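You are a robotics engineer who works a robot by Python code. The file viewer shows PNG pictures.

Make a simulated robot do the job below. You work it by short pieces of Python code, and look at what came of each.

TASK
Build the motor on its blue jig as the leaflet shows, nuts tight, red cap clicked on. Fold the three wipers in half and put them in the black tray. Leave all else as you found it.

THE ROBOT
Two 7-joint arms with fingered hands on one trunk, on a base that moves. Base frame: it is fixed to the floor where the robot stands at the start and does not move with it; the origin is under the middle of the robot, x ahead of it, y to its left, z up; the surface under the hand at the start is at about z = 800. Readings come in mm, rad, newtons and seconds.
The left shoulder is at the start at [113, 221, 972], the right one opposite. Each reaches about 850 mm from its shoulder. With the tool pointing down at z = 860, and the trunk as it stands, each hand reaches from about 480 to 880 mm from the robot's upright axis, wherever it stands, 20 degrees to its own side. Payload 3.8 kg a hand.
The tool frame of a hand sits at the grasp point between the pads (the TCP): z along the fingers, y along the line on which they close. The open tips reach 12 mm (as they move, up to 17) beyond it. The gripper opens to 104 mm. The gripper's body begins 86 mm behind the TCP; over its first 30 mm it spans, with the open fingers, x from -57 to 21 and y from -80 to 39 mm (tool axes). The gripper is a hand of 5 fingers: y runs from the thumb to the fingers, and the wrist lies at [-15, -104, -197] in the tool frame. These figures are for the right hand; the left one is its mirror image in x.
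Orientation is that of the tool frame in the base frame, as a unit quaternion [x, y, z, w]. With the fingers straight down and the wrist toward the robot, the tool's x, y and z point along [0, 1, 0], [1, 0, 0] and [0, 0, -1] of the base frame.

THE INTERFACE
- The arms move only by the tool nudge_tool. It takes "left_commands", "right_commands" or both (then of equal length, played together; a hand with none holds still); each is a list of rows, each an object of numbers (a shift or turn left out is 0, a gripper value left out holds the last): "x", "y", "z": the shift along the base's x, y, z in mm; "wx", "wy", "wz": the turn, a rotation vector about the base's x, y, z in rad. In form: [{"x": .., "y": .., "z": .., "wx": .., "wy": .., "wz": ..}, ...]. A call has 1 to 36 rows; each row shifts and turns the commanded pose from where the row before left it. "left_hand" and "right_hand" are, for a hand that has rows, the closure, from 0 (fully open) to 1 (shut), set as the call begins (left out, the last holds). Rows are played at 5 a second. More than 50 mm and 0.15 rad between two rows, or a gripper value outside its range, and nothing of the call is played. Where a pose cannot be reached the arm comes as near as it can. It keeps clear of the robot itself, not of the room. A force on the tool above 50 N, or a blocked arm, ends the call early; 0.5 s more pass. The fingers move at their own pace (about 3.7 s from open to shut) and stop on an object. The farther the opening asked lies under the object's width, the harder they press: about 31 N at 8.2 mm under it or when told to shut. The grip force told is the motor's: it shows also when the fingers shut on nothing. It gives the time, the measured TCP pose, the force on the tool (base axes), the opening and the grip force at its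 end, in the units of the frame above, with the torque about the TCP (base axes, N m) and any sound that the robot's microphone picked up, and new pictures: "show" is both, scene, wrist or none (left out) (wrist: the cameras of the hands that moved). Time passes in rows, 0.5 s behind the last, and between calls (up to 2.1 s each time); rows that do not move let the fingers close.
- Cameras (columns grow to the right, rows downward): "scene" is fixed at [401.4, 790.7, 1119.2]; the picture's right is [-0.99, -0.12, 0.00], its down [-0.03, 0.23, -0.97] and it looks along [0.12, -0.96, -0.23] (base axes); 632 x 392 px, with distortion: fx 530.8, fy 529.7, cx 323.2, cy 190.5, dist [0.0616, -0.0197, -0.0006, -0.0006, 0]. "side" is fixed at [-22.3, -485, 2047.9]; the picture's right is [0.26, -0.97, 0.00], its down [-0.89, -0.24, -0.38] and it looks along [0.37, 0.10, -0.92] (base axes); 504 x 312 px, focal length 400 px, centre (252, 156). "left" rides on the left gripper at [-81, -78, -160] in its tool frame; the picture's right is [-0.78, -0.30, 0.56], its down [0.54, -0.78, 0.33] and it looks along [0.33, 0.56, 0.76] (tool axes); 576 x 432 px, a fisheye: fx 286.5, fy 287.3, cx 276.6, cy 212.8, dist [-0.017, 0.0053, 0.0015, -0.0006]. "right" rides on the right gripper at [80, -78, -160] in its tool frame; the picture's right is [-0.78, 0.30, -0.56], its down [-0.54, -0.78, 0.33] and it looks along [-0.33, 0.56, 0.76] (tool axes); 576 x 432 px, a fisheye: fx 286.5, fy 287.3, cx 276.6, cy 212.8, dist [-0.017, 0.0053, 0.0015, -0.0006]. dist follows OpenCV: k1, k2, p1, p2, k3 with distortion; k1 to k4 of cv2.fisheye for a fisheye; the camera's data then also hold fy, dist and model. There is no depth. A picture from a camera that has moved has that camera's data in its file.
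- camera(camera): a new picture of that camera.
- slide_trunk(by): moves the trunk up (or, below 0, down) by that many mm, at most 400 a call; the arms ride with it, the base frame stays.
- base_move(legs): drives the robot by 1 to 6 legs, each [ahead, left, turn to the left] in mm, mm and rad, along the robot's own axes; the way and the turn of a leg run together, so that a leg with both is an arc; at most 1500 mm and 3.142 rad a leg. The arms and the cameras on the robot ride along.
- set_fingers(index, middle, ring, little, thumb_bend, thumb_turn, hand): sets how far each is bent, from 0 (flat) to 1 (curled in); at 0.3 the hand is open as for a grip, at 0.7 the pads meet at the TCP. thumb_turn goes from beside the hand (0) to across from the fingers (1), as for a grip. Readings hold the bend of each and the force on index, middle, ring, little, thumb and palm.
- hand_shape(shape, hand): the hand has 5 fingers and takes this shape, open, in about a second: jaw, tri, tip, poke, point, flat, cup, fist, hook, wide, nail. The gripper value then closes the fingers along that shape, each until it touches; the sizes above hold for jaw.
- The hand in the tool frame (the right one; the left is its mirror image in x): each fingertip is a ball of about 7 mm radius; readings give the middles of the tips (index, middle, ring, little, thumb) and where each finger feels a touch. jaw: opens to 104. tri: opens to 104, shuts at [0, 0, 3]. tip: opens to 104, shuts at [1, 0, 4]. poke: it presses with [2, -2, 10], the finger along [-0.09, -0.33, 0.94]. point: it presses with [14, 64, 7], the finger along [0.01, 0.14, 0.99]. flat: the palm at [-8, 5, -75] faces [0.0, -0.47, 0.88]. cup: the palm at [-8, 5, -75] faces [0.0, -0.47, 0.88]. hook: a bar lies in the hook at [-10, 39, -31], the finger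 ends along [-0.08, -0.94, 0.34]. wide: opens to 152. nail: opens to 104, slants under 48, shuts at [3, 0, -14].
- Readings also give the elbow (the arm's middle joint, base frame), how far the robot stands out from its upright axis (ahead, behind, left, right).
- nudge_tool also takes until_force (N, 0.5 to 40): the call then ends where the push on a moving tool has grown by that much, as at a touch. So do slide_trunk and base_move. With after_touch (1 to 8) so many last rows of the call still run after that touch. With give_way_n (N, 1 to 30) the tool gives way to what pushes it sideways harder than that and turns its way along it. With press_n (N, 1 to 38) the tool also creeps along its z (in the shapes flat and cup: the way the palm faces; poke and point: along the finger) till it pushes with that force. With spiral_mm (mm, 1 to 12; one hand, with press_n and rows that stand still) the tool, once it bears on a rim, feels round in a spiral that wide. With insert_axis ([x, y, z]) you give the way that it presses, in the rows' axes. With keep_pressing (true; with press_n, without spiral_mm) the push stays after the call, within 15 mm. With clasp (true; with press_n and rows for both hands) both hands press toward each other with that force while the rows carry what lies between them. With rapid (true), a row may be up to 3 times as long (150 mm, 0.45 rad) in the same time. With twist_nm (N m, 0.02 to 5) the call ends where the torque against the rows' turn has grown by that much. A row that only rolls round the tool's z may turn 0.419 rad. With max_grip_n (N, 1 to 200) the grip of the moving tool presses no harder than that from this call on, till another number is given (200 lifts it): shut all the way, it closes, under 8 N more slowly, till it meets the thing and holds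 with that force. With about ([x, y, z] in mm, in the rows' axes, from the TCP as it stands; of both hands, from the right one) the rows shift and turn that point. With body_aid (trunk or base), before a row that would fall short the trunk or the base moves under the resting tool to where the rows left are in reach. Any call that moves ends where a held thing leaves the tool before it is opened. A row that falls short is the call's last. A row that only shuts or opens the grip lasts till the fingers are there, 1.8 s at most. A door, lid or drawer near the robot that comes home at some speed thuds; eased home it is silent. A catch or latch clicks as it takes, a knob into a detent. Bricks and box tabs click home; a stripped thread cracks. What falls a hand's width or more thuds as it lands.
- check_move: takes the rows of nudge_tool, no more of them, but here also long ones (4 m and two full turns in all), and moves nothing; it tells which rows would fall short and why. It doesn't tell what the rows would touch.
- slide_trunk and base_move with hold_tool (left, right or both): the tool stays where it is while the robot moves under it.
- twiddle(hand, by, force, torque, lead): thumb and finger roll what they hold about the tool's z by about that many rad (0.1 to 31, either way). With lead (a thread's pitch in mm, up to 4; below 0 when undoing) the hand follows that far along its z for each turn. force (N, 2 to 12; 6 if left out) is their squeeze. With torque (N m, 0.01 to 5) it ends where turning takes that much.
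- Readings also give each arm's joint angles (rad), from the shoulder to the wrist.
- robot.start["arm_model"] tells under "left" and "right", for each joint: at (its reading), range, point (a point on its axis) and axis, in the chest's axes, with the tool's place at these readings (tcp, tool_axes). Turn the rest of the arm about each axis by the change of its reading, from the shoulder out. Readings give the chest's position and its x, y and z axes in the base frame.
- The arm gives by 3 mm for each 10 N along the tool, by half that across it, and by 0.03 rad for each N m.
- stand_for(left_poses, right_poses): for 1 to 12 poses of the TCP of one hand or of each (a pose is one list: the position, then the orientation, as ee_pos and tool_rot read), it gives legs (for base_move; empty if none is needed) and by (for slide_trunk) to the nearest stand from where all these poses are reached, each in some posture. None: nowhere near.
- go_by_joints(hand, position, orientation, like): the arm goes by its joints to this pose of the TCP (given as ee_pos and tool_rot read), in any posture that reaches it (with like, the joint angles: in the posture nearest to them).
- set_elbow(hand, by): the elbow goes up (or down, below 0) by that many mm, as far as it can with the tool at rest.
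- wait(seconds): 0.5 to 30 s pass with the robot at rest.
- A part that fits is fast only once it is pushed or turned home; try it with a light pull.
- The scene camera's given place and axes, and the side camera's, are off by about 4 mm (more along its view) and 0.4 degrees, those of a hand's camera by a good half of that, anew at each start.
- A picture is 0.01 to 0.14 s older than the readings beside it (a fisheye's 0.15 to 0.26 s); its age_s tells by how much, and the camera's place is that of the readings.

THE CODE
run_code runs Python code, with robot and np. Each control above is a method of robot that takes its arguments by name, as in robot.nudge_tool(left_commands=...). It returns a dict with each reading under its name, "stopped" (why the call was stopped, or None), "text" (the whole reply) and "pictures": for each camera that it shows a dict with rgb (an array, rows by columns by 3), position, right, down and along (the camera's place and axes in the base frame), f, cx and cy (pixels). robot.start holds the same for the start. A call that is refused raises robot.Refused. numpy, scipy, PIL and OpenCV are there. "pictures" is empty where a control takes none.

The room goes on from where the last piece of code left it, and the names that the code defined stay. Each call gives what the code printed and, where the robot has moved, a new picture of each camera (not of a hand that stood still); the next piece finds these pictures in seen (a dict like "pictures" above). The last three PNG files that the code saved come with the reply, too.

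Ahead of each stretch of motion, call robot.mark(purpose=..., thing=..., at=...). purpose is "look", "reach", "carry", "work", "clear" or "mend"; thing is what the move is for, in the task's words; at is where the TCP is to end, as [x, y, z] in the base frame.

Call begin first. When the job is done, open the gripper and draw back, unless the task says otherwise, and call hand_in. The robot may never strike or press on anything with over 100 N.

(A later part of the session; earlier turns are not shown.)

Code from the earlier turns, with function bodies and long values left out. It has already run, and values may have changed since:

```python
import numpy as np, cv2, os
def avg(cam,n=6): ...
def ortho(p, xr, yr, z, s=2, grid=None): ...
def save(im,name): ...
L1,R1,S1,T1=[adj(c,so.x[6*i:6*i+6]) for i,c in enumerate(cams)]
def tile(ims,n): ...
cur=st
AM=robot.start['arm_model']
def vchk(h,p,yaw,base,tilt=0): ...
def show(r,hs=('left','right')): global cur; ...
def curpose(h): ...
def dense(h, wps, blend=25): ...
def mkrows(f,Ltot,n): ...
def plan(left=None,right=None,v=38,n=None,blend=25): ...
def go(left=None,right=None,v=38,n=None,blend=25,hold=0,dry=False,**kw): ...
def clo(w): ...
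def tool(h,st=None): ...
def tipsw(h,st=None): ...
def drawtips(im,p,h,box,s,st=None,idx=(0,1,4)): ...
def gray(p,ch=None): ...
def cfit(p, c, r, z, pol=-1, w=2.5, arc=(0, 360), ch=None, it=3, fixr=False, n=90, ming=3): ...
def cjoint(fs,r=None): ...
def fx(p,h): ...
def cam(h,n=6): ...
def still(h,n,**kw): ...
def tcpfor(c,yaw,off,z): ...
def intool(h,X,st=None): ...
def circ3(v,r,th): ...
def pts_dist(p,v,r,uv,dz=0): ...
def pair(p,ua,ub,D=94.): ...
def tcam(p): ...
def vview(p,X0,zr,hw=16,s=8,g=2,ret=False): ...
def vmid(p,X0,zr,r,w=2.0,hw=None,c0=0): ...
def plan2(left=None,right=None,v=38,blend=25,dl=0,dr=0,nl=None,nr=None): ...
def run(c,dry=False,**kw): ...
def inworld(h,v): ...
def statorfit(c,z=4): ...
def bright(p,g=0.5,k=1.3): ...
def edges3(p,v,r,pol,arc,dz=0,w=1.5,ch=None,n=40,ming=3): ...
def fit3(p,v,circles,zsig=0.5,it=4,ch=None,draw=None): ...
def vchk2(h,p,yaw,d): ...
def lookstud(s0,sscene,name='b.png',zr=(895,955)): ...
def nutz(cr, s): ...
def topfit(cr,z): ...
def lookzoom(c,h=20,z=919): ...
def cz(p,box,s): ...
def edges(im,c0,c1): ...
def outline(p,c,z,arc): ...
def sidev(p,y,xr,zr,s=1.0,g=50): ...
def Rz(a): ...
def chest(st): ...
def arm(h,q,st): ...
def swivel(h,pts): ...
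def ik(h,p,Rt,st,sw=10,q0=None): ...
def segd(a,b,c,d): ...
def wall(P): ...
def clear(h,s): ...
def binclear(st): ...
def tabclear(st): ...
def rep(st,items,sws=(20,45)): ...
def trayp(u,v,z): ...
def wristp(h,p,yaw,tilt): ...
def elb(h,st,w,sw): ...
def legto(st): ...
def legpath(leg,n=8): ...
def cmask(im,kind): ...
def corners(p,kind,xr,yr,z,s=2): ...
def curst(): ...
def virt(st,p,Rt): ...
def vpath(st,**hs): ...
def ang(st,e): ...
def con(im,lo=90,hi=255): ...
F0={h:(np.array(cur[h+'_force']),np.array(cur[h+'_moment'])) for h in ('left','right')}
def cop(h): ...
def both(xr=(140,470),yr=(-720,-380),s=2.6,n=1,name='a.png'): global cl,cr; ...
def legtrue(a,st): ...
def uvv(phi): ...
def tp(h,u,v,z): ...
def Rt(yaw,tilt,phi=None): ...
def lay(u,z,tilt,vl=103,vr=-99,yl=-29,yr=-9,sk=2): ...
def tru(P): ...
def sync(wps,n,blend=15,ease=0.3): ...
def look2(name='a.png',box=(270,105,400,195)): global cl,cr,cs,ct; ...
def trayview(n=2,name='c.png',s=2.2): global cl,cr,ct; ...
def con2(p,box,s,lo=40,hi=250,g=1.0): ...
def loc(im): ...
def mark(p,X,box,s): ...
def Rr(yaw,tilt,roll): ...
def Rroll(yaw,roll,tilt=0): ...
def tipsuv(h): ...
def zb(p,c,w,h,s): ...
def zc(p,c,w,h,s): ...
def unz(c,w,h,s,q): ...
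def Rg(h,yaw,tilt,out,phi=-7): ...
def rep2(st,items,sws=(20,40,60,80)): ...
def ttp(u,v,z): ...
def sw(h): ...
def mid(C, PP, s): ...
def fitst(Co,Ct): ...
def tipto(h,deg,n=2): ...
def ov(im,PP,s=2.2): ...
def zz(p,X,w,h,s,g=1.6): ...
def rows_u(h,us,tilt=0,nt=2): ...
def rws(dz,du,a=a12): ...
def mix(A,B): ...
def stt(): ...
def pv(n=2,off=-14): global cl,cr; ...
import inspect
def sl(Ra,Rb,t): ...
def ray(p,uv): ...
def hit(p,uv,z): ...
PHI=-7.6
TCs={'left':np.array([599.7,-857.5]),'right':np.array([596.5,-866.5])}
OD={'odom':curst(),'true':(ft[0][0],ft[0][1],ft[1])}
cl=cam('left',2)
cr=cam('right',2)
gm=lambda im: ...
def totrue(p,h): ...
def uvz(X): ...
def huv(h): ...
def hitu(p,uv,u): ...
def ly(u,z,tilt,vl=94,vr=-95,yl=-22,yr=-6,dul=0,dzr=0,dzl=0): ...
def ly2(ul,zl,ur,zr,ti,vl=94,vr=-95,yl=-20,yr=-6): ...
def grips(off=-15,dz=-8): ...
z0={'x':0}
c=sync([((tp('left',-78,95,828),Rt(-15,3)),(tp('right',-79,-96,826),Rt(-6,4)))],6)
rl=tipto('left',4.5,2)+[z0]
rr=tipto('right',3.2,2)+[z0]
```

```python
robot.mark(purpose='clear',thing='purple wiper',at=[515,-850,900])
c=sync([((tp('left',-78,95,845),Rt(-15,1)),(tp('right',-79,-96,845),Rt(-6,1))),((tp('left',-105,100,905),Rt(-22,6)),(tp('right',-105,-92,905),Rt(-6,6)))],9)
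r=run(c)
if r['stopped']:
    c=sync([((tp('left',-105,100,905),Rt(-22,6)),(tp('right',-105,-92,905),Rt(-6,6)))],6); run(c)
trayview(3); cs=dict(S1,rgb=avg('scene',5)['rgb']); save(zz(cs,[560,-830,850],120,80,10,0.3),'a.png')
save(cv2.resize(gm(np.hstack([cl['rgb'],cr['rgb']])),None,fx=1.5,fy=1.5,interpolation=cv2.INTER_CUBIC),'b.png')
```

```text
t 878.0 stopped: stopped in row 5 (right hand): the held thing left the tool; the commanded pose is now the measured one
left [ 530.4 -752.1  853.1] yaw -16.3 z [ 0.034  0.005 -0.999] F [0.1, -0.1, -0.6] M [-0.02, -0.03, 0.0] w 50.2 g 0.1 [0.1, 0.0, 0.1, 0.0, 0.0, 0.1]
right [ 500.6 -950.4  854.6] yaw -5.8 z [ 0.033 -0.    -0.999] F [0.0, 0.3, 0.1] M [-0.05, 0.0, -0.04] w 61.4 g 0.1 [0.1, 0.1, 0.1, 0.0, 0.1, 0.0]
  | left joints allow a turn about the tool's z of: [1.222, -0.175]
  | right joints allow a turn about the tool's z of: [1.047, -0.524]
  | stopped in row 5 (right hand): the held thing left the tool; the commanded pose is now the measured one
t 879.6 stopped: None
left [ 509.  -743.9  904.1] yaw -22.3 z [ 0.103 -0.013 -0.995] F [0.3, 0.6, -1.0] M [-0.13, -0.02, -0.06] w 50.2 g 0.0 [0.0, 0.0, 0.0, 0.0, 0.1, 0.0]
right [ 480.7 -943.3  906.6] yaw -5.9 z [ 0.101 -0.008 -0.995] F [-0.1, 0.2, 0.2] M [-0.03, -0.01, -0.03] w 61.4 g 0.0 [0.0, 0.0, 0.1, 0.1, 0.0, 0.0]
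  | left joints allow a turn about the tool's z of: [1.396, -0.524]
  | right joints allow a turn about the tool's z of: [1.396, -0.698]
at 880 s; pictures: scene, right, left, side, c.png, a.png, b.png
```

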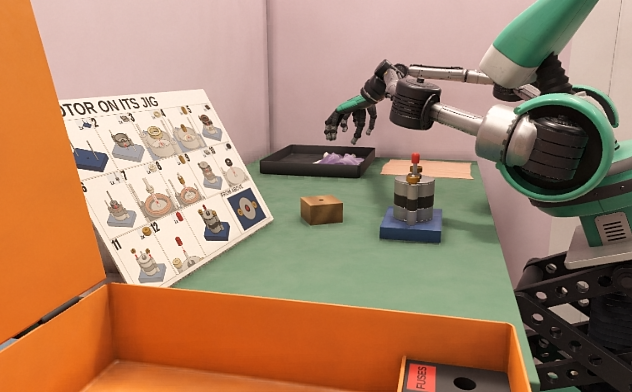

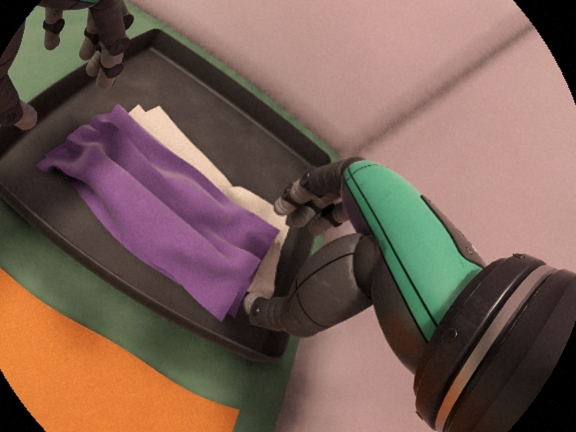

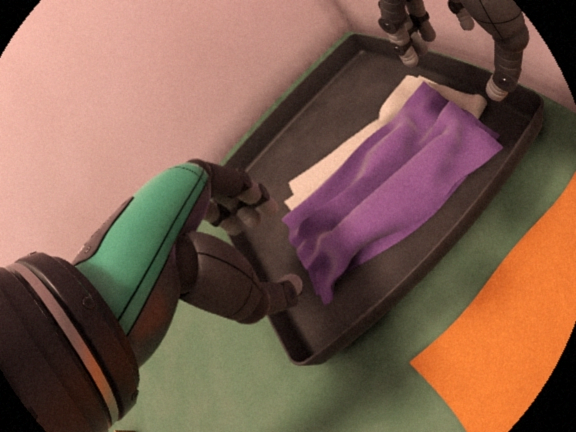

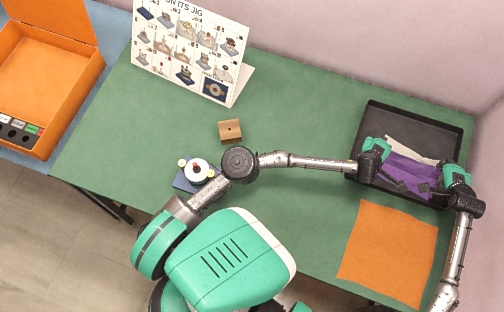

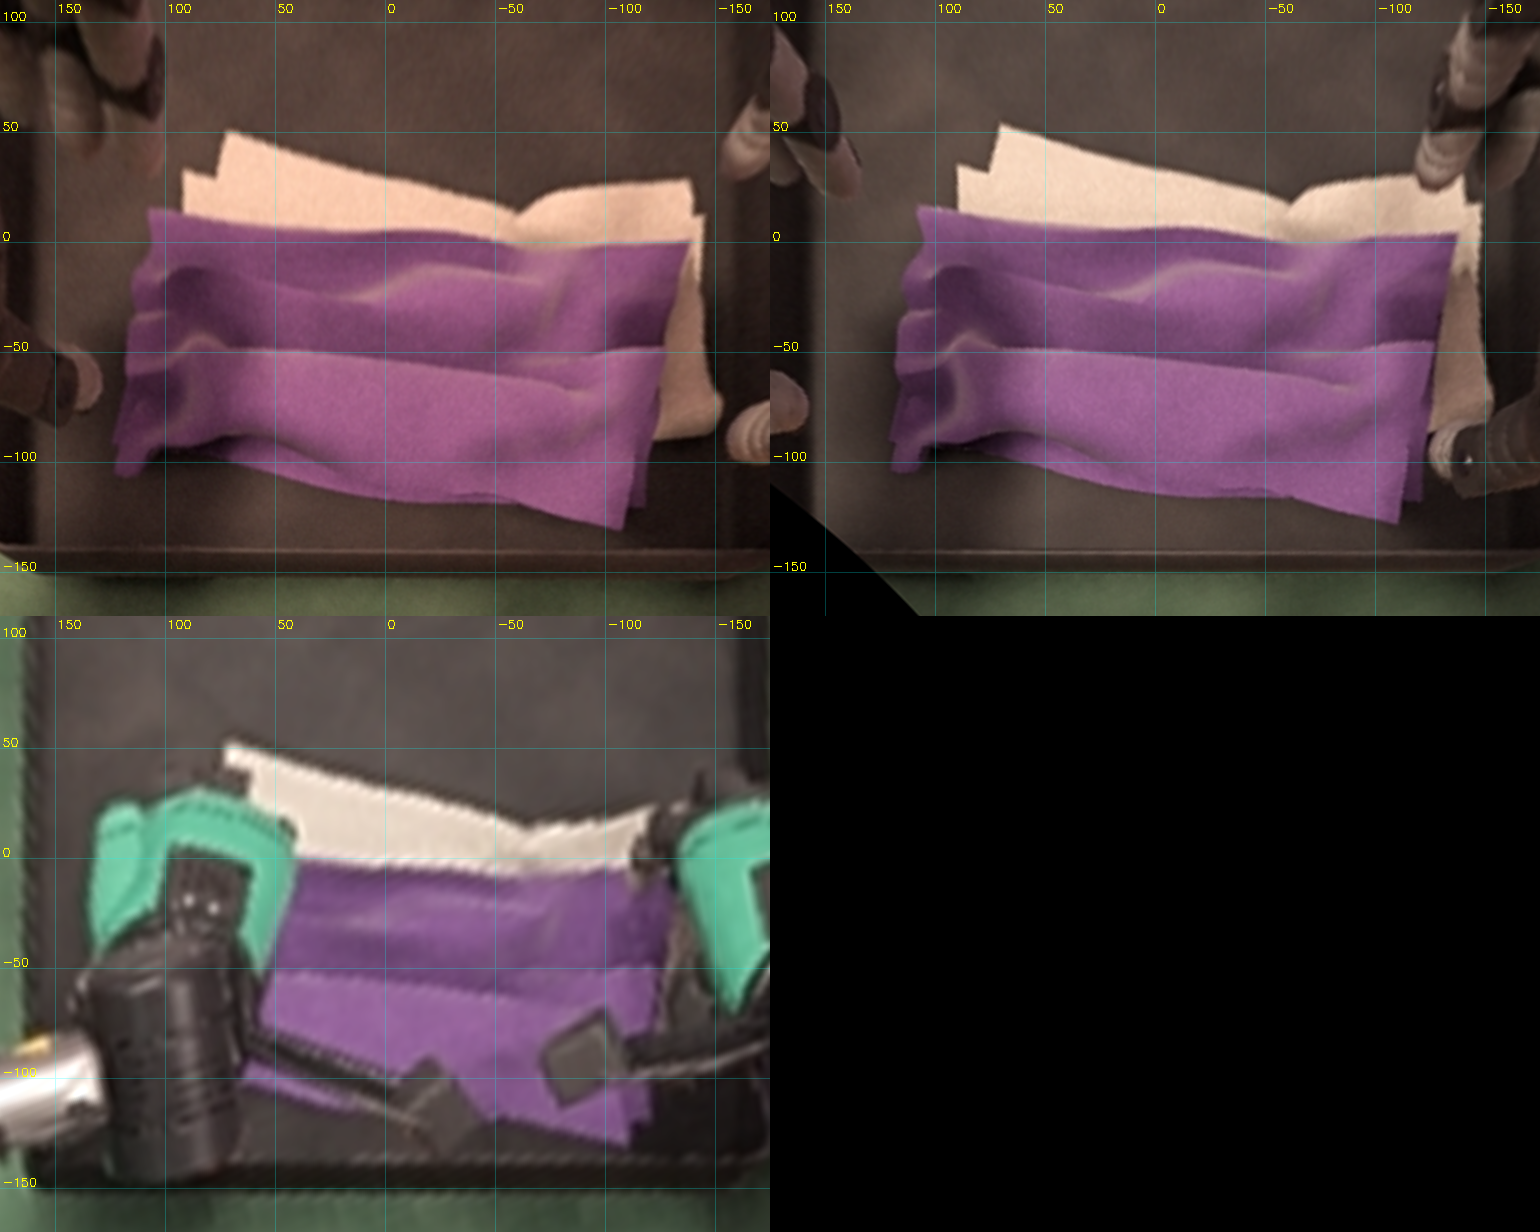

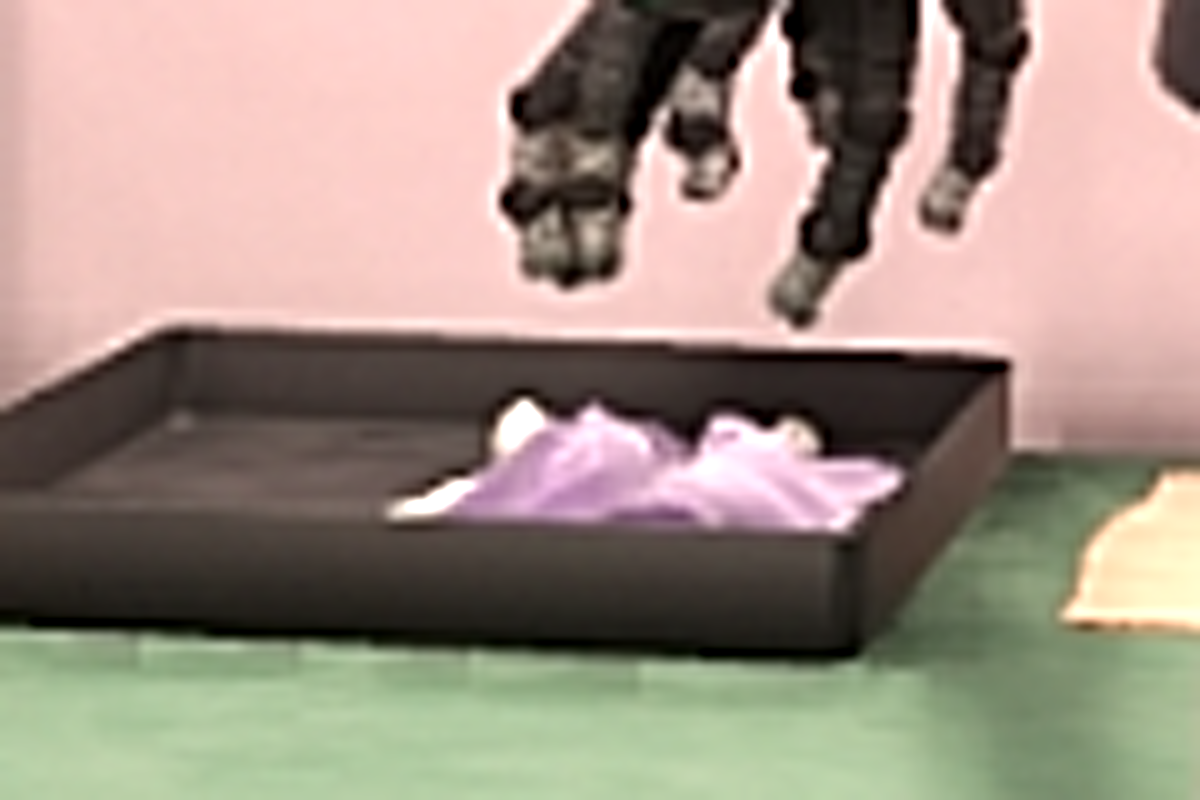

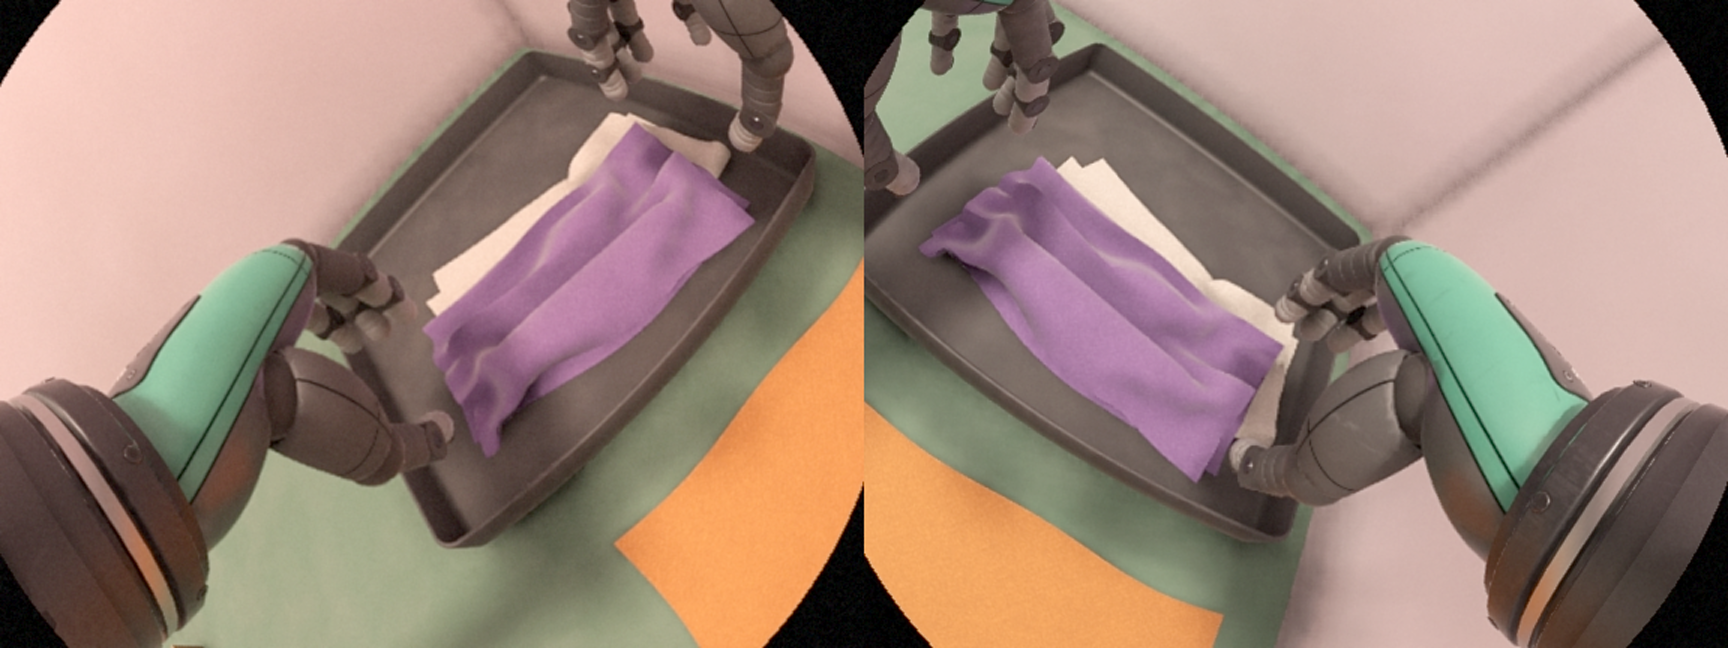

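```python
st=OD['true']; print(st)
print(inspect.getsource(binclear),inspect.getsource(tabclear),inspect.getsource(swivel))
print([np.round(r,2).tolist() for r in AM['left']['range']]); print([np.round(r,2).tolist() for r in AM['right']['range']])
items=[]
for yl in(-12,-20,-28): items.append((yl,'left',(314,-742,812),Rt(yl,-3,-7)))
for yr in(-7,-15): items.append((yr,'right',(291,-936,812),Rt(yr,-3,-7)))
rep2(st,items,sws=(10,30,50,70))
```

```text
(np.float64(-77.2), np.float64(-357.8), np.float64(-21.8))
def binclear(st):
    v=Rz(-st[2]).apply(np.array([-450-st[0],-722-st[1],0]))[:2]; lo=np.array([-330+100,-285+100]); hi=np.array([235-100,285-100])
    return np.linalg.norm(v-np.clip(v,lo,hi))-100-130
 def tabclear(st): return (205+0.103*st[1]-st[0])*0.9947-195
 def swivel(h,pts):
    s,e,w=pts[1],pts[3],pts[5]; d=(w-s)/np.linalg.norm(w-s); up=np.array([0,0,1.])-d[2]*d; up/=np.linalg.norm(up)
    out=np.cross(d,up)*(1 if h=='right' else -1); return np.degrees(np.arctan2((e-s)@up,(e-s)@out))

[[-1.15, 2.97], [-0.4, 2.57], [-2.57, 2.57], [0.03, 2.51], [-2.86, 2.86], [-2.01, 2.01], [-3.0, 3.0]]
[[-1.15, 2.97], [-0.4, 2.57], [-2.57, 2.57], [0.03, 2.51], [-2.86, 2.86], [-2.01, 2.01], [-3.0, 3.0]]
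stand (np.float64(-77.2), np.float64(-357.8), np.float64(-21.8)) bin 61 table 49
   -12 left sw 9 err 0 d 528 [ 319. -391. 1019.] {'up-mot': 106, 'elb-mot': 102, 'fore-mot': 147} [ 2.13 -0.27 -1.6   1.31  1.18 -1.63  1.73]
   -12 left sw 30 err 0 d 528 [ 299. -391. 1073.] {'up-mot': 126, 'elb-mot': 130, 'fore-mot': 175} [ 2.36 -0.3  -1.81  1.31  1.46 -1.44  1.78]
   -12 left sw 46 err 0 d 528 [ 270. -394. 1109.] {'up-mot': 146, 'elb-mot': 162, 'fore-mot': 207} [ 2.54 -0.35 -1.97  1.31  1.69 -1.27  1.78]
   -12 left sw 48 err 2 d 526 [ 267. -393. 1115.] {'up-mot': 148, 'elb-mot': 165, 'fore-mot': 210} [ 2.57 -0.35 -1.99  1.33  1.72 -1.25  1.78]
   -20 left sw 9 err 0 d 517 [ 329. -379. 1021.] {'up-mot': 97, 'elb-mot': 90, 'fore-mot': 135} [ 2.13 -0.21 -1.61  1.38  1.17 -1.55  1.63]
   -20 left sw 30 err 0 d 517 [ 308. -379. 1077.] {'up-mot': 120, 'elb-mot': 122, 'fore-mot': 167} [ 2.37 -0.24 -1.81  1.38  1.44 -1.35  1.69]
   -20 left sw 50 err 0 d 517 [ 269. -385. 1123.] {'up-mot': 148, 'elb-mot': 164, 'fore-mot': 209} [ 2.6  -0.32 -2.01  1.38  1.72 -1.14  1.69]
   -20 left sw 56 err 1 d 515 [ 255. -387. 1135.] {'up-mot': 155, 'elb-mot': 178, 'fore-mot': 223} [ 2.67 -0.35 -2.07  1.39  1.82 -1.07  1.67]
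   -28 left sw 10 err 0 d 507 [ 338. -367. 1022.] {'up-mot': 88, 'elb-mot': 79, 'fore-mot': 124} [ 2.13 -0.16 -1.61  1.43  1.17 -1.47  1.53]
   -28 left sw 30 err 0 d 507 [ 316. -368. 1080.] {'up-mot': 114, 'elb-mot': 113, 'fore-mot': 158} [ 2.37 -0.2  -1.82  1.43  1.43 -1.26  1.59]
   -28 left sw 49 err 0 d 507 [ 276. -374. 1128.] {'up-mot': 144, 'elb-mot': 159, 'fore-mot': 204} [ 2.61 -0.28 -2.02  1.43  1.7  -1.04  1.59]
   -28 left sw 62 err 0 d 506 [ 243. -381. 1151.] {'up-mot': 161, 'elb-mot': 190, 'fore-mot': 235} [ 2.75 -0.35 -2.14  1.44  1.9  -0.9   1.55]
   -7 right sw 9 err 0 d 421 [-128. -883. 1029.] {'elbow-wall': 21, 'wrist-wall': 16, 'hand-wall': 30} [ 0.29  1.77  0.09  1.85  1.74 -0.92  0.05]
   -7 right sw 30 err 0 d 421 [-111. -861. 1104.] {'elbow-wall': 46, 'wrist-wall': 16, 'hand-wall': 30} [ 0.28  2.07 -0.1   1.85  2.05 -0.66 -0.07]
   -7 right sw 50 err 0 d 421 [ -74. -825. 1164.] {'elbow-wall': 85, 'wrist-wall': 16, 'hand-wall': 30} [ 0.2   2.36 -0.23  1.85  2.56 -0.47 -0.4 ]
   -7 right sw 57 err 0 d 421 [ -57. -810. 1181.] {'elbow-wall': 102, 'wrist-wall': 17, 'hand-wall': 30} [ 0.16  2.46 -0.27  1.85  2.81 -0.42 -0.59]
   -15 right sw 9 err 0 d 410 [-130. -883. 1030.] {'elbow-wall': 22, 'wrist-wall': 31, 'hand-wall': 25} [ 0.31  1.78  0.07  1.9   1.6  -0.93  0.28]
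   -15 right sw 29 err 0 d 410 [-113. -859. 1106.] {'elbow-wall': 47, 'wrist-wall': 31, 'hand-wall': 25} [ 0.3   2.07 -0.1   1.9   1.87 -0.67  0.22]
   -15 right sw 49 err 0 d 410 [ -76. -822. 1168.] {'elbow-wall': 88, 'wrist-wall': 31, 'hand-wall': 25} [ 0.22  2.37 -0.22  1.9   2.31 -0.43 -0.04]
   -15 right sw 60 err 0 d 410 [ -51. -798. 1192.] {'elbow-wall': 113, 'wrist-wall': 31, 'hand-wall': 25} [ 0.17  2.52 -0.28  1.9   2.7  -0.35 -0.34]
at 880 s; pictures: none, as the robot has not moved
```

```python
ct=dict(T1,rgb=avg('side',6)['rgb'])
C,P=corners(ct,'orange',(100,470),(-1020,-660),803); print(C)
save(ortho(ct,(80,480),(-1060,-640),803,2.2,25),'a.png')
print(cur['right_elbow'],sw('right'),cur['left_elbow'],sw('left'))
def t2o(h,X):  # true -> told frame of hand h
    R_=Rz(PHI+6); return np.r_[TCs[h],(2 if h=='right' else 0)]+R_.apply(np.array(X,float)-[610,-839,0])
print(t2o('left',[314,-742,850]),t2o('right',[291,-930,850]))
c=sync([((t2o('left',[314,-740,850]),Rt(-18.6,-2,-8.6)),(t2o('right',[291,-928,850]),Rt(-12.6,-2,-8.6)))],10); run(c,dry=True)
```

```text
[[ 421.2 -731.8]
 [ 390.2 -977.8]
 [ 132.2 -941.2]
 [ 161.8 -696.8]]
[36.0, -870.2, 1061.0] 14.5 [348.1, -366.9, 1034.9] 5.6
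[ 306.5238049  -752.27301378  850.        ] [ 275.08350418 -948.55751772  852.        ]
CHECK 10 every row is in reach
left fingertips at the last pose, as now bent (base frame): [[349.0, -771.0, 846.0], [354.0, -755.0, 845.0], [361.0, -740.0, 849.0], [344.0, -715.0, 859.0], [289.0, -747.0, 849.0]]
right fingertips at the last pose, as now bent (base frame): [[322.0, -952.0, 847.0], [318.0, -968.0, 847.0], [316.0, -984.0, 851.0], [280.0, -992.0, 865.0], [245.0, -942.0, 850.0]]
at 880 s; pictures: scene, side, a.png
```

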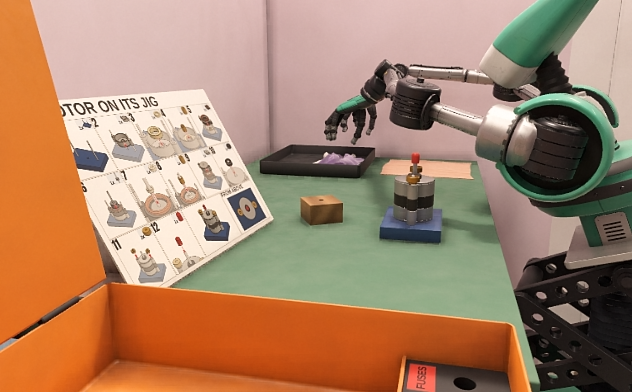

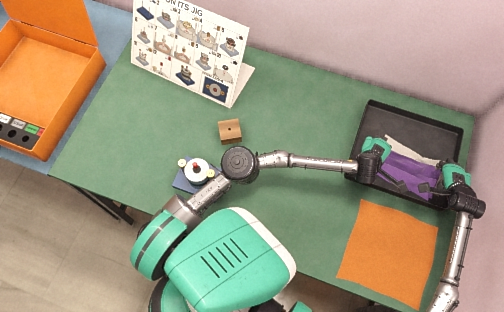

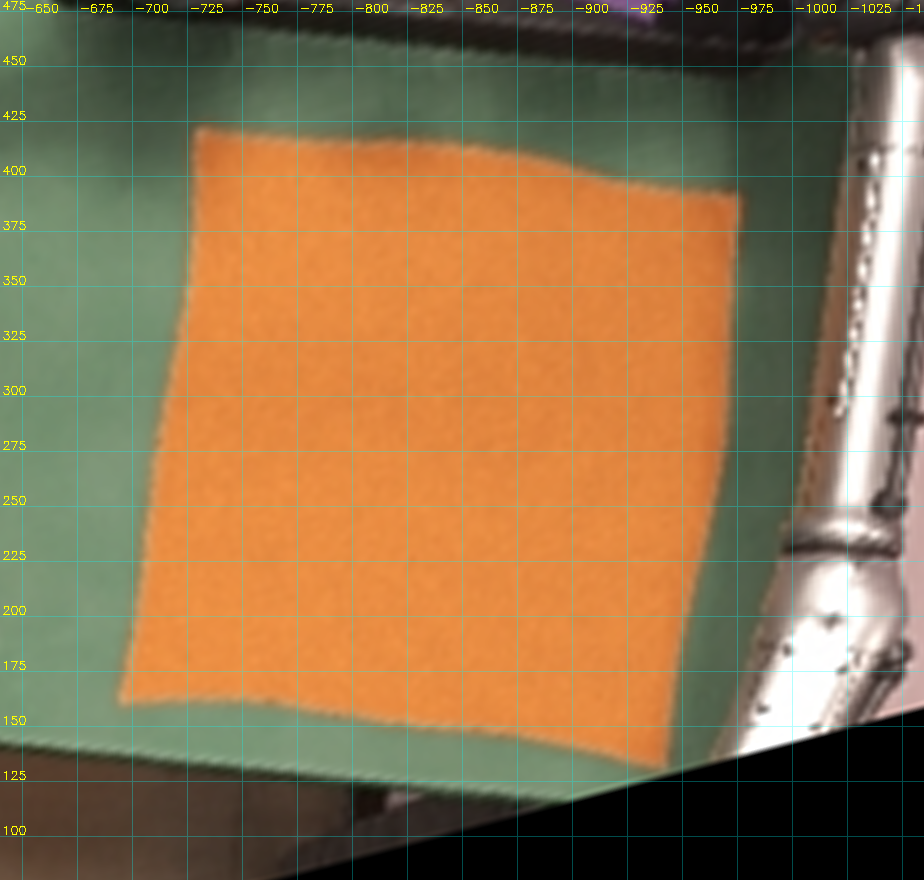

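```python
gL=t2o('left',[314,-747,836]); gR=t2o('right',[291,-934,836])
robot.mark(purpose='reach',thing='orange wiper',at=[float(gL[0]),float(gL[1]),836])
show(robot.set_fingers(hand='left',index=.72,middle=.72,ring=.72,little=.72,thumb_bend=.325),[])
show(robot.set_fingers(hand='right',index=.72,middle=.72,ring=.72,little=.72,thumb_bend=.325),[])
show(robot.set_elbow(hand='right',by=45),['right']); print(cur['right_elbow'],sw('right'))
RL_=Rt(-18.6,-1.8,-18.6); RR_=Rt(-12.6,-1.8,-12.6)
c=sync([((gL+[40,-3,45],Rt(-20,1,-8.6)),(gR+[40,-2,45],Rt(-11,1,-8.6))),((gL,RL_),(gR,RR_))],12,blend=25)
run(c); print(cur['right_elbow'],sw('right'),wall(tru(cur['right_elbow']))-80,cur['left_elbow']); stt()
xr,yr=(100,450),(-1040,-660); pv(3,-25)
```

```text
t 880.9 stopped: None
  | left_mean force: [0.18, -0.04, -0.44]
  | right_mean force: [-0.16, 0.19, 0.25]
t 882.2 stopped: None
  | left_mean force: [0.22, -0.04, -0.46]
  | right_mean force: [-0.21, 0.19, 0.26]
t 883.4 stopped: None
right [ 480.6 -944.   906.7] yaw -5.8 z [ 0.104 -0.011 -0.995] F [-0.3, 0.4, 0.3] M [-0.05, -0.02, -0.05] w 54.2 g 0.1 [0.0, 0.0, 0.0, 0.0, 0.0, 0.0]
[39.0, -850.9, 1101.9] 31.8
t 886.2 stopped: None
left [ 306.  -757.3  836.6] yaw -18.5 z [-0.026  0.006 -1.   ] F [0.3, 0.2, -0.6] M [-0.05, 0.0, -0.03] w 44.5 g 0.1 [0.0, 0.1, 0.0, 0.1, 0.0, 0.0]
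right [ 274.9 -952.3  838.4] yaw -12.8 z [-0.028  0.006 -1.   ] F [-0.2, 0.1, 0.2] M [-0.01, -0.02, -0.02] w 44.9 g 0.0 [0.1, 0.0, 0.0, 0.1, 0.0, 0.0]
  | left joints allow a turn about the tool's z of: [2.443, -0.349]
  | right joints allow a turn about the tool's z of: [3.142, -2.443]
[-146.0, -888.0, 991.1] -2.0 19.232337180687367 [324.0, -400.1, 1025.1]
left [0.72, 0.72, 0.72, 0.72, 0.33, 1.0] [[-5.9, 2.9, 1.4], [10.0, 2.9, 0.6], [3.0, -57.3, 2.6]] (array([46.9, 23.4]), array([ 0.2,  0.2, -0.3])) [[306.8, -763.8, 835.1], [311.9, -748.7, 835.9], [252.6, -736.3, 835.5]]
right [0.72, 0.72, 0.72, 0.72, 0.34, 1.0] [[6.1, 2.4, 2.1], [-11.4, 2.5, -0.2], [-4.6, -56.2, 1.3]] (array([nan, nan]), array([0.1, 0. , 0. ])) [[278.5, -946.9, 836.2], [274.8, -964.0, 838.5], [219.1, -944.4, 838.7]]
at 886 s; pictures: scene, right, left, side, a.png, b.png
```

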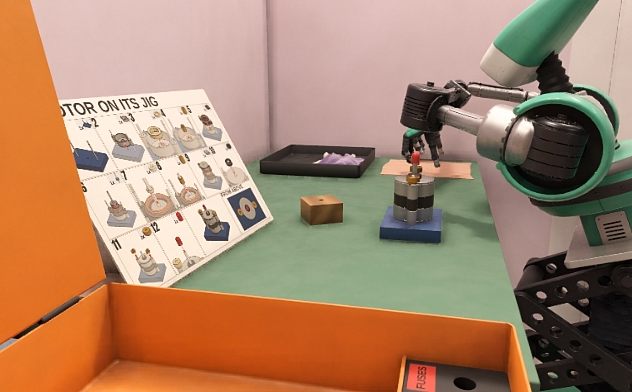

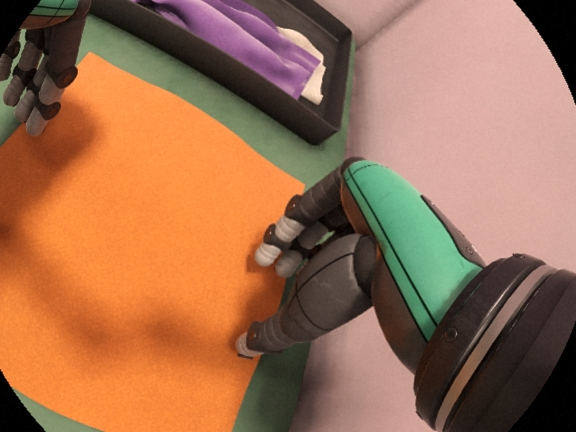

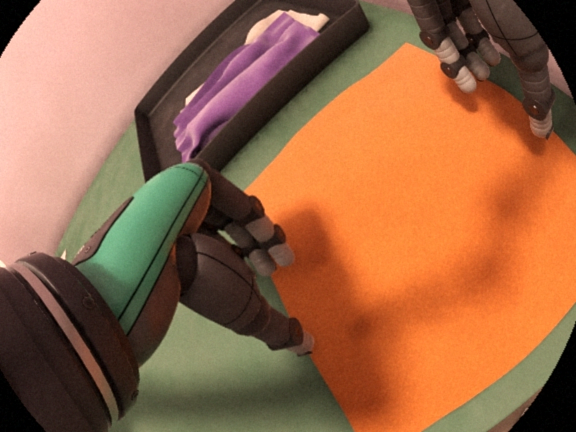

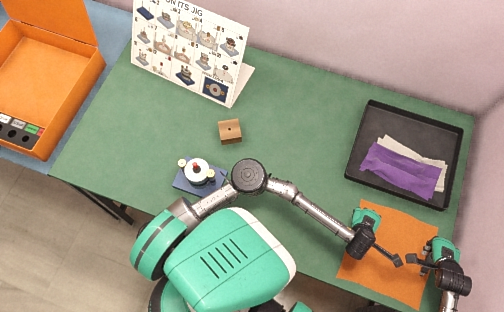

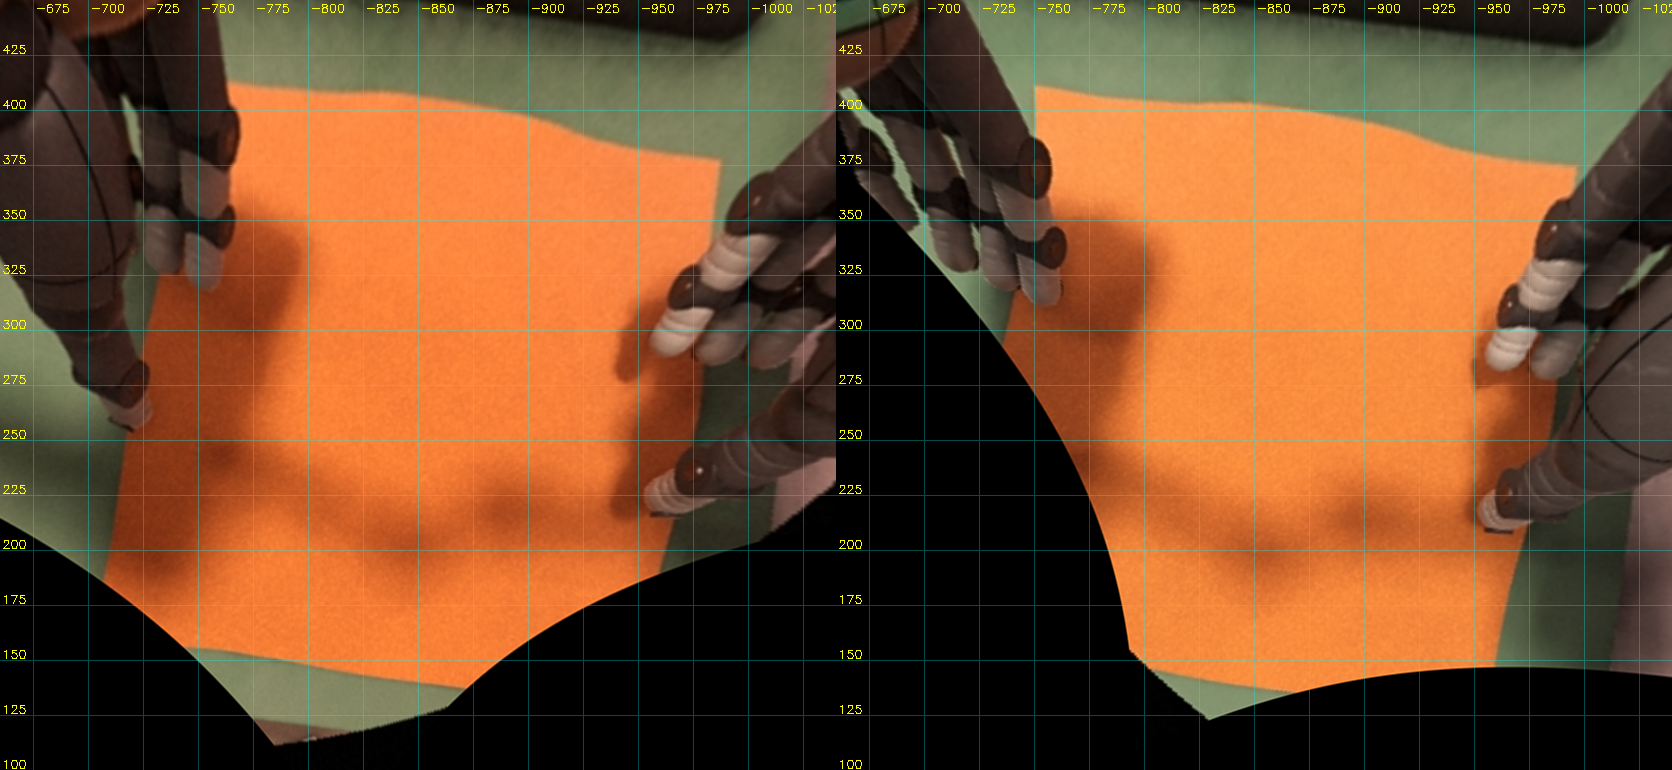

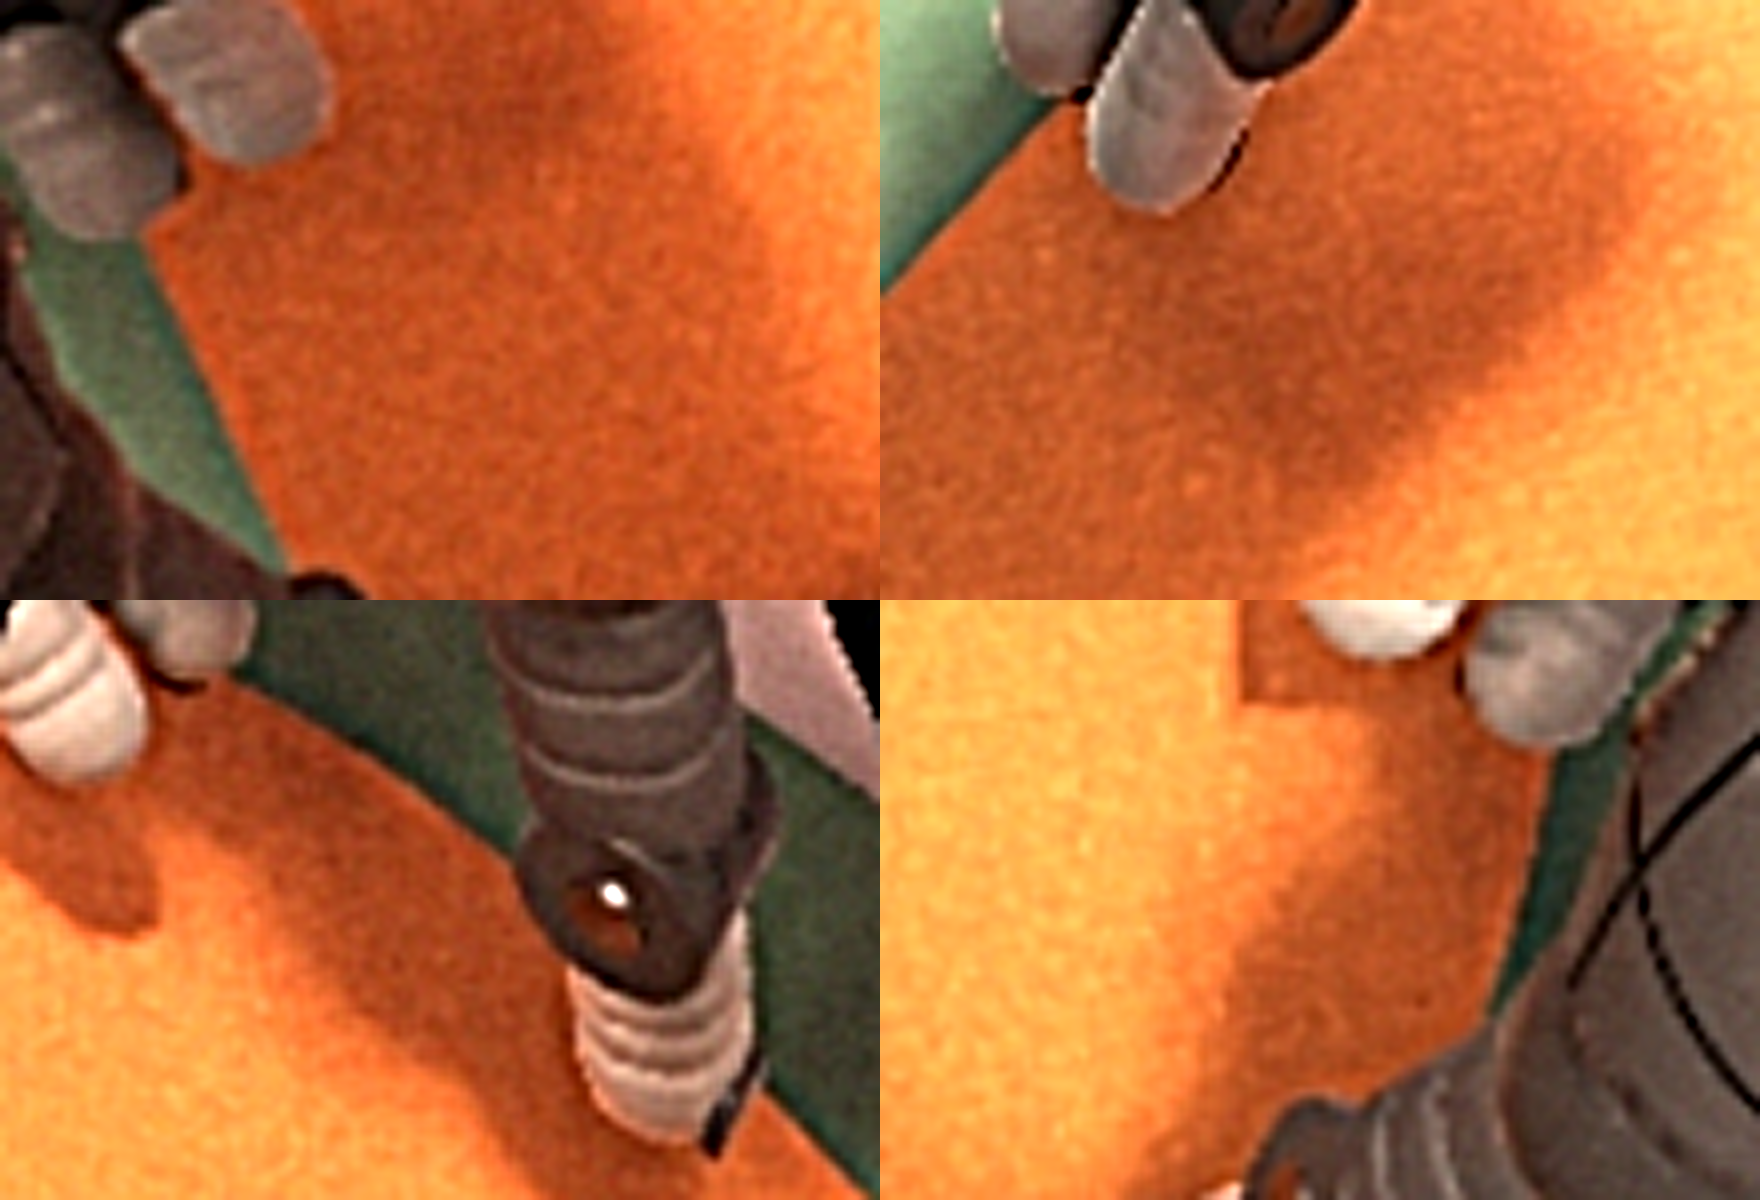

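```python
for h in('left','right'): F0[h]=(np.array(cur[h+'_force']),np.array(cur[h+'_moment']))
F0['left']=(np.array([.2,.1,-.5]),np.array([-.04,-.01,-.03])); F0['right']=(np.array([-.2,.15,.2]),np.array([-.02,-.02,-.03]))
robot.mark(purpose='reach',thing='orange wiper',at=[309,-758,812])
dz=[-4,-7,-6,-3.5,-1.5]
show(robot.nudge_tool(left_commands=[dict(x=.7,y=-.2,z=z) for z in dz],right_commands=[dict(x=.1,y=0,z=z) for z in dz],max_grip_n=10))
show(robot.nudge_tool(left_commands=[z0]*5,right_commands=[z0]*5,press_n=8)); stt(); print(cur['right_elbow'],wall(tru(cur['right_elbow']))-80)
```

```text
t 887.5 stopped: None
left [ 309.6 -758.5  814.3] yaw -18.5 z [-0.029  0.006 -1.   ] F [0.1, -0.2, -0.2] M [-0.01, 0.0, 0.0] w 44.5 g 0.0 [0.1, 0.1, 0.1, 0.1, 0.0, 0.0]
right [ 275.5 -952.6  816.3] yaw -12.6 z [-0.029  0.007 -1.   ] F [-0.2, -0.1, 0.4] M [0.0, -0.01, 0.0] w 44.9 g 0.0 [0.1, 0.0, 0.1, 0.0, 0.0, 0.0]
  | left joints allow a turn about the tool's z of: [2.443, -0.349]
  | right joints allow a turn about the tool's z of: [3.142, -2.793]
t 888.7 stopped: None
left [ 310.3 -758.6  811. ] yaw -18.4 z [-0.03   0.001 -1.   ] F [2.4, -2.3, 8.4] M [-0.03, 0.12, 0.02] w 44.5 g 0.1 [0.0, 0.0, 0.0, 0.0, 0.0, 0.1]
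right [ 275.3 -951.7  810.2] yaw -12.6 z [-0.022  0.002 -1.   ] F [2.2, -0.1, 7.4] M [-0.04, -0.08, -0.05] w 44.6 g 0.0 [0.0, 0.0, 0.0, 0.0, 0.0, 0.0]
  | left_mean force: [1.76, -1.36, 5.2]
  | right_mean force: [0.8, 0.17, 3.81]
  | left joints allow a turn about the tool's z of: [2.443, -0.349]
  | right joints allow a turn about the tool's z of: [3.142, -2.793]
left [0.72, 0.72, 0.72, 0.72, 0.33, 1.0] [[-5.9, 2.9, 1.4], [10.0, 2.9, 0.6], [3.0, -57.3, 2.6]] (array([ -3.5, -14.2]), array([ 2.2, -2.4,  8.9])) [[311.1, -765.1, 809.6], [316.2, -750.0, 810.2], [256.8, -737.7, 810.0]]
right [0.72, 0.72, 0.72, 0.72, 0.34, 1.0] [[6.5, 1.4, 2.2], [-11.4, 2.5, -0.2], [-4.6, -56.2, 1.3]] (array([-0.9,  8.7]), array([ 2.4, -0.2,  7.2])) [[278.0, -945.7, 808.0], [275.3, -963.4, 810.4], [219.4, -943.9, 810.2]]
[-145.9, -889.1, 959.8] 18.1527568846747
at 889 s; pictures: scene, right, left, side
```

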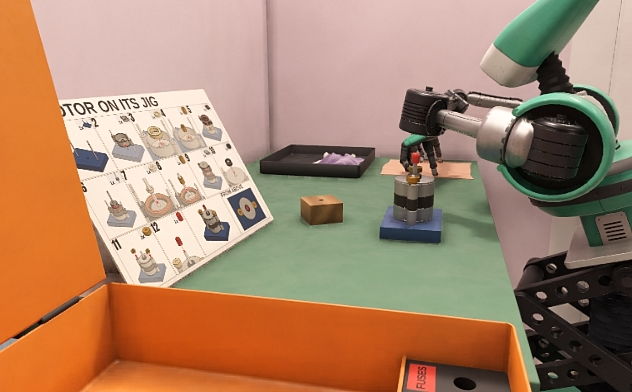

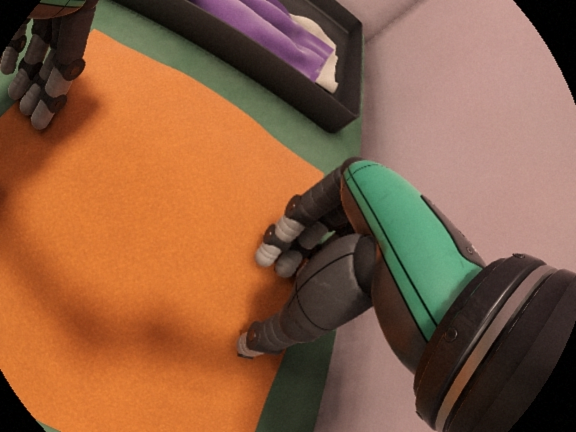

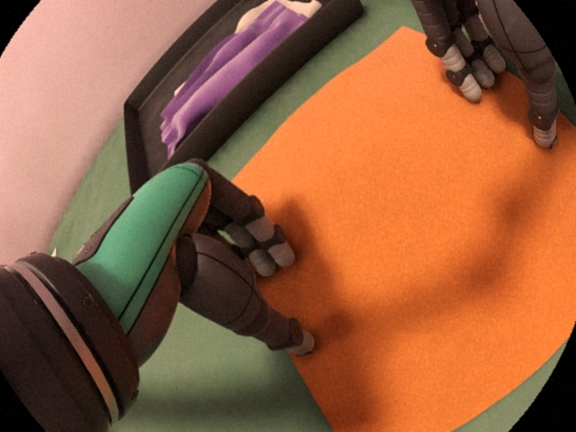

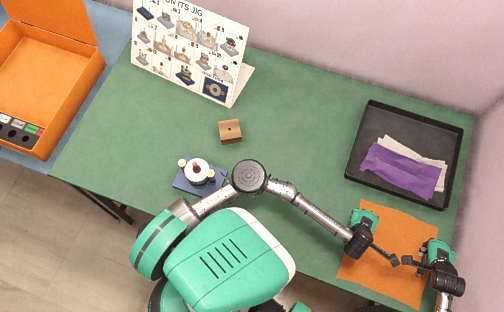

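```python
robot.mark(purpose='work',thing='orange wiper',at=[309,-758,811])
show(robot.nudge_tool(left_commands=tipto('left',-.2,2)+[z0],right_commands=tipto('right',-1.3,2)+[z0],press_n=8)); print(cop('left'),cop('right'))
if cop('right')[0][1]<-8:
    show(robot.set_fingers(hand='right',thumb_bend=.55),['right']); print(cop('right'))
    show(robot.set_fingers(hand='left',thumb_bend=.55),['left']); print(cop('left'),cop('right'))
    show(robot.nudge_tool(left_commands=tipto('left',1.6,3)+[z0]*2,right_commands=tipto('right',2.2,3)+[z0]*2,press_n=8)); stt()
    pv(3,-15)
```

```text
t 889.6 stopped: None
left [ 310.1 -758.5  811. ] yaw -18.4 z [-0.029 -0.001 -1.   ] F [2.2, -2.5, 8.2] M [-0.03, 0.1, 0.01] w 44.5 g 0.0 [0.0, 0.1, 0.0, 0.1, 0.0, 0.0]
right [ 275.4 -951.6  809.9] yaw -12.6 z [-0.005 -0.007 -1.   ] F [2.4, 2.1, 7.5] M [0.01, 0.0, -0.04] w 44.5 g 0.1 [0.0, 0.0, 0.0, 0.0, 0.1, 0.1]
  | left joints allow a turn about the tool's z of: [2.443, -0.349]
  | right joints allow a turn about the tool's z of: [3.142, -2.793]
(array([ -2.9, -12.4]), array([ 2. , -2.6,  8.7])) (array([ 3.4, -3.6]), array([2.6, 2. , 7.3]))
at 890 s; pictures: scene, side
```

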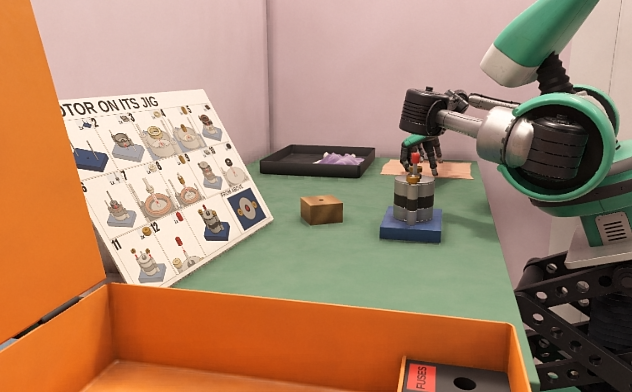

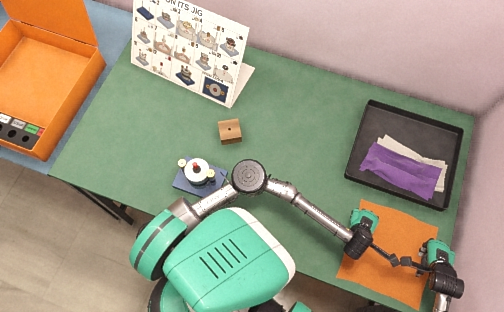

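```python
show(robot.set_fingers(hand='right',thumb_bend=.55),['right']); print(cop('right'))
show(robot.set_fingers(hand='left',thumb_bend=.55),['left']); print(cop('left'),cop('right'))
show(robot.nudge_tool(left_commands=tipto('left',1.6,3)+[z0]*2,right_commands=tipto('right',2.4,3)+[z0]*2,press_n=8)); stt()
pv(3,-15)
```

```text
t 890.9 stopped: None
right [ 271.3 -952.2  810.1] yaw -12.6 z [-0.021 -0.006 -1.   ] F [-6.0, 0.9, 9.2] M [0.06, 0.47, -0.01] w 33.4 g 0.1 [0.0, 0.0, 0.0, 0.0, 0.3, 0.1]
  | left_mean force: [2.9, -2.18, 7.1]
  | right_mean force: [-1.92, 1.73, 8.69]
  | right_touch: [-, -, -, -, [-2.9, -45.6, 11.6]]
(array([ -3.2, -55.1]), array([-5.8,  0.8,  9. ]))
t 892.2 stopped: None
left [ 305.4 -756.7  811.9] yaw -18.7 z [-0.037  0.008 -0.999] F [-4.3, 2.1, 7.8] M [0.15, 0.41, -0.03] w 31.6 g 0.5 [0.0, 0.1, 0.0, 0.1, 0.2, 0.1]
  | left_mean force: [-0.52, 0.18, 7.76]
  | right_mean force: [-6.08, 0.64, 8.92]
(array([  5.5, -55.2]), array([-4.5,  2. ,  8.3])) (array([ -2. , -50.2]), array([-5.6,  0.4,  8.9]))
t 893.4 stopped: None
left [ 306.6 -757.4  811.5] yaw -18.9 z [-0.056  0.016 -0.998] F [-3.2, 1.3, 6.8] M [0.12, 0.26, 0.01] w 26.6 g 0.0 [0.0, 0.0, 0.0, 0.1, 0.0, 0.1]
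right [ 272.4 -951.6  810.2] yaw -12.8 z [-0.056  0.009 -0.998] F [-4.1, 0.2, 8.5] M [0.03, 0.3, -0.01] w 24.8 g 0.0 [0.1, 0.0, 0.0, 0.1, 0.0, 0.0]
  | left_mean force: [-3.2, 1.68, 7.19]
  | right_mean force: [-3.62, 0.3, 6.37]
  | left joints allow a turn about the tool's z of: [2.443, -0.349]
  | right joints allow a turn about the tool's z of: [3.142, -2.793]
left [0.72, 0.72, 0.72, 0.72, 0.52, 1.0] [[-5.8, 1.9, 1.7], [10.0, 2.9, 0.6], [1.2, -38.8, 4.0]] (array([  8.8, -42. ]), array([-3.4,  1.2,  7.3])) [[306.4, -763.5, 809.7], [312.5, -748.9, 810.7], [270.1, -743.7, 809.8]]
right [0.72, 0.72, 0.72, 0.72, 0.53, 1.0] [[4.5, 1.9, 2.1], [-11.4, 2.5, -0.2], [-2.3, -37.4, 3.4]] (array([ -2.6, -38.9]), array([-3.9,  0.1,  8.3])) [[275.1, -947.6, 808.0], [272.3, -963.3, 810.3], [235.3, -945.6, 808.9]]
at 893 s; pictures: scene, right, left, side, a.png, b.png
```

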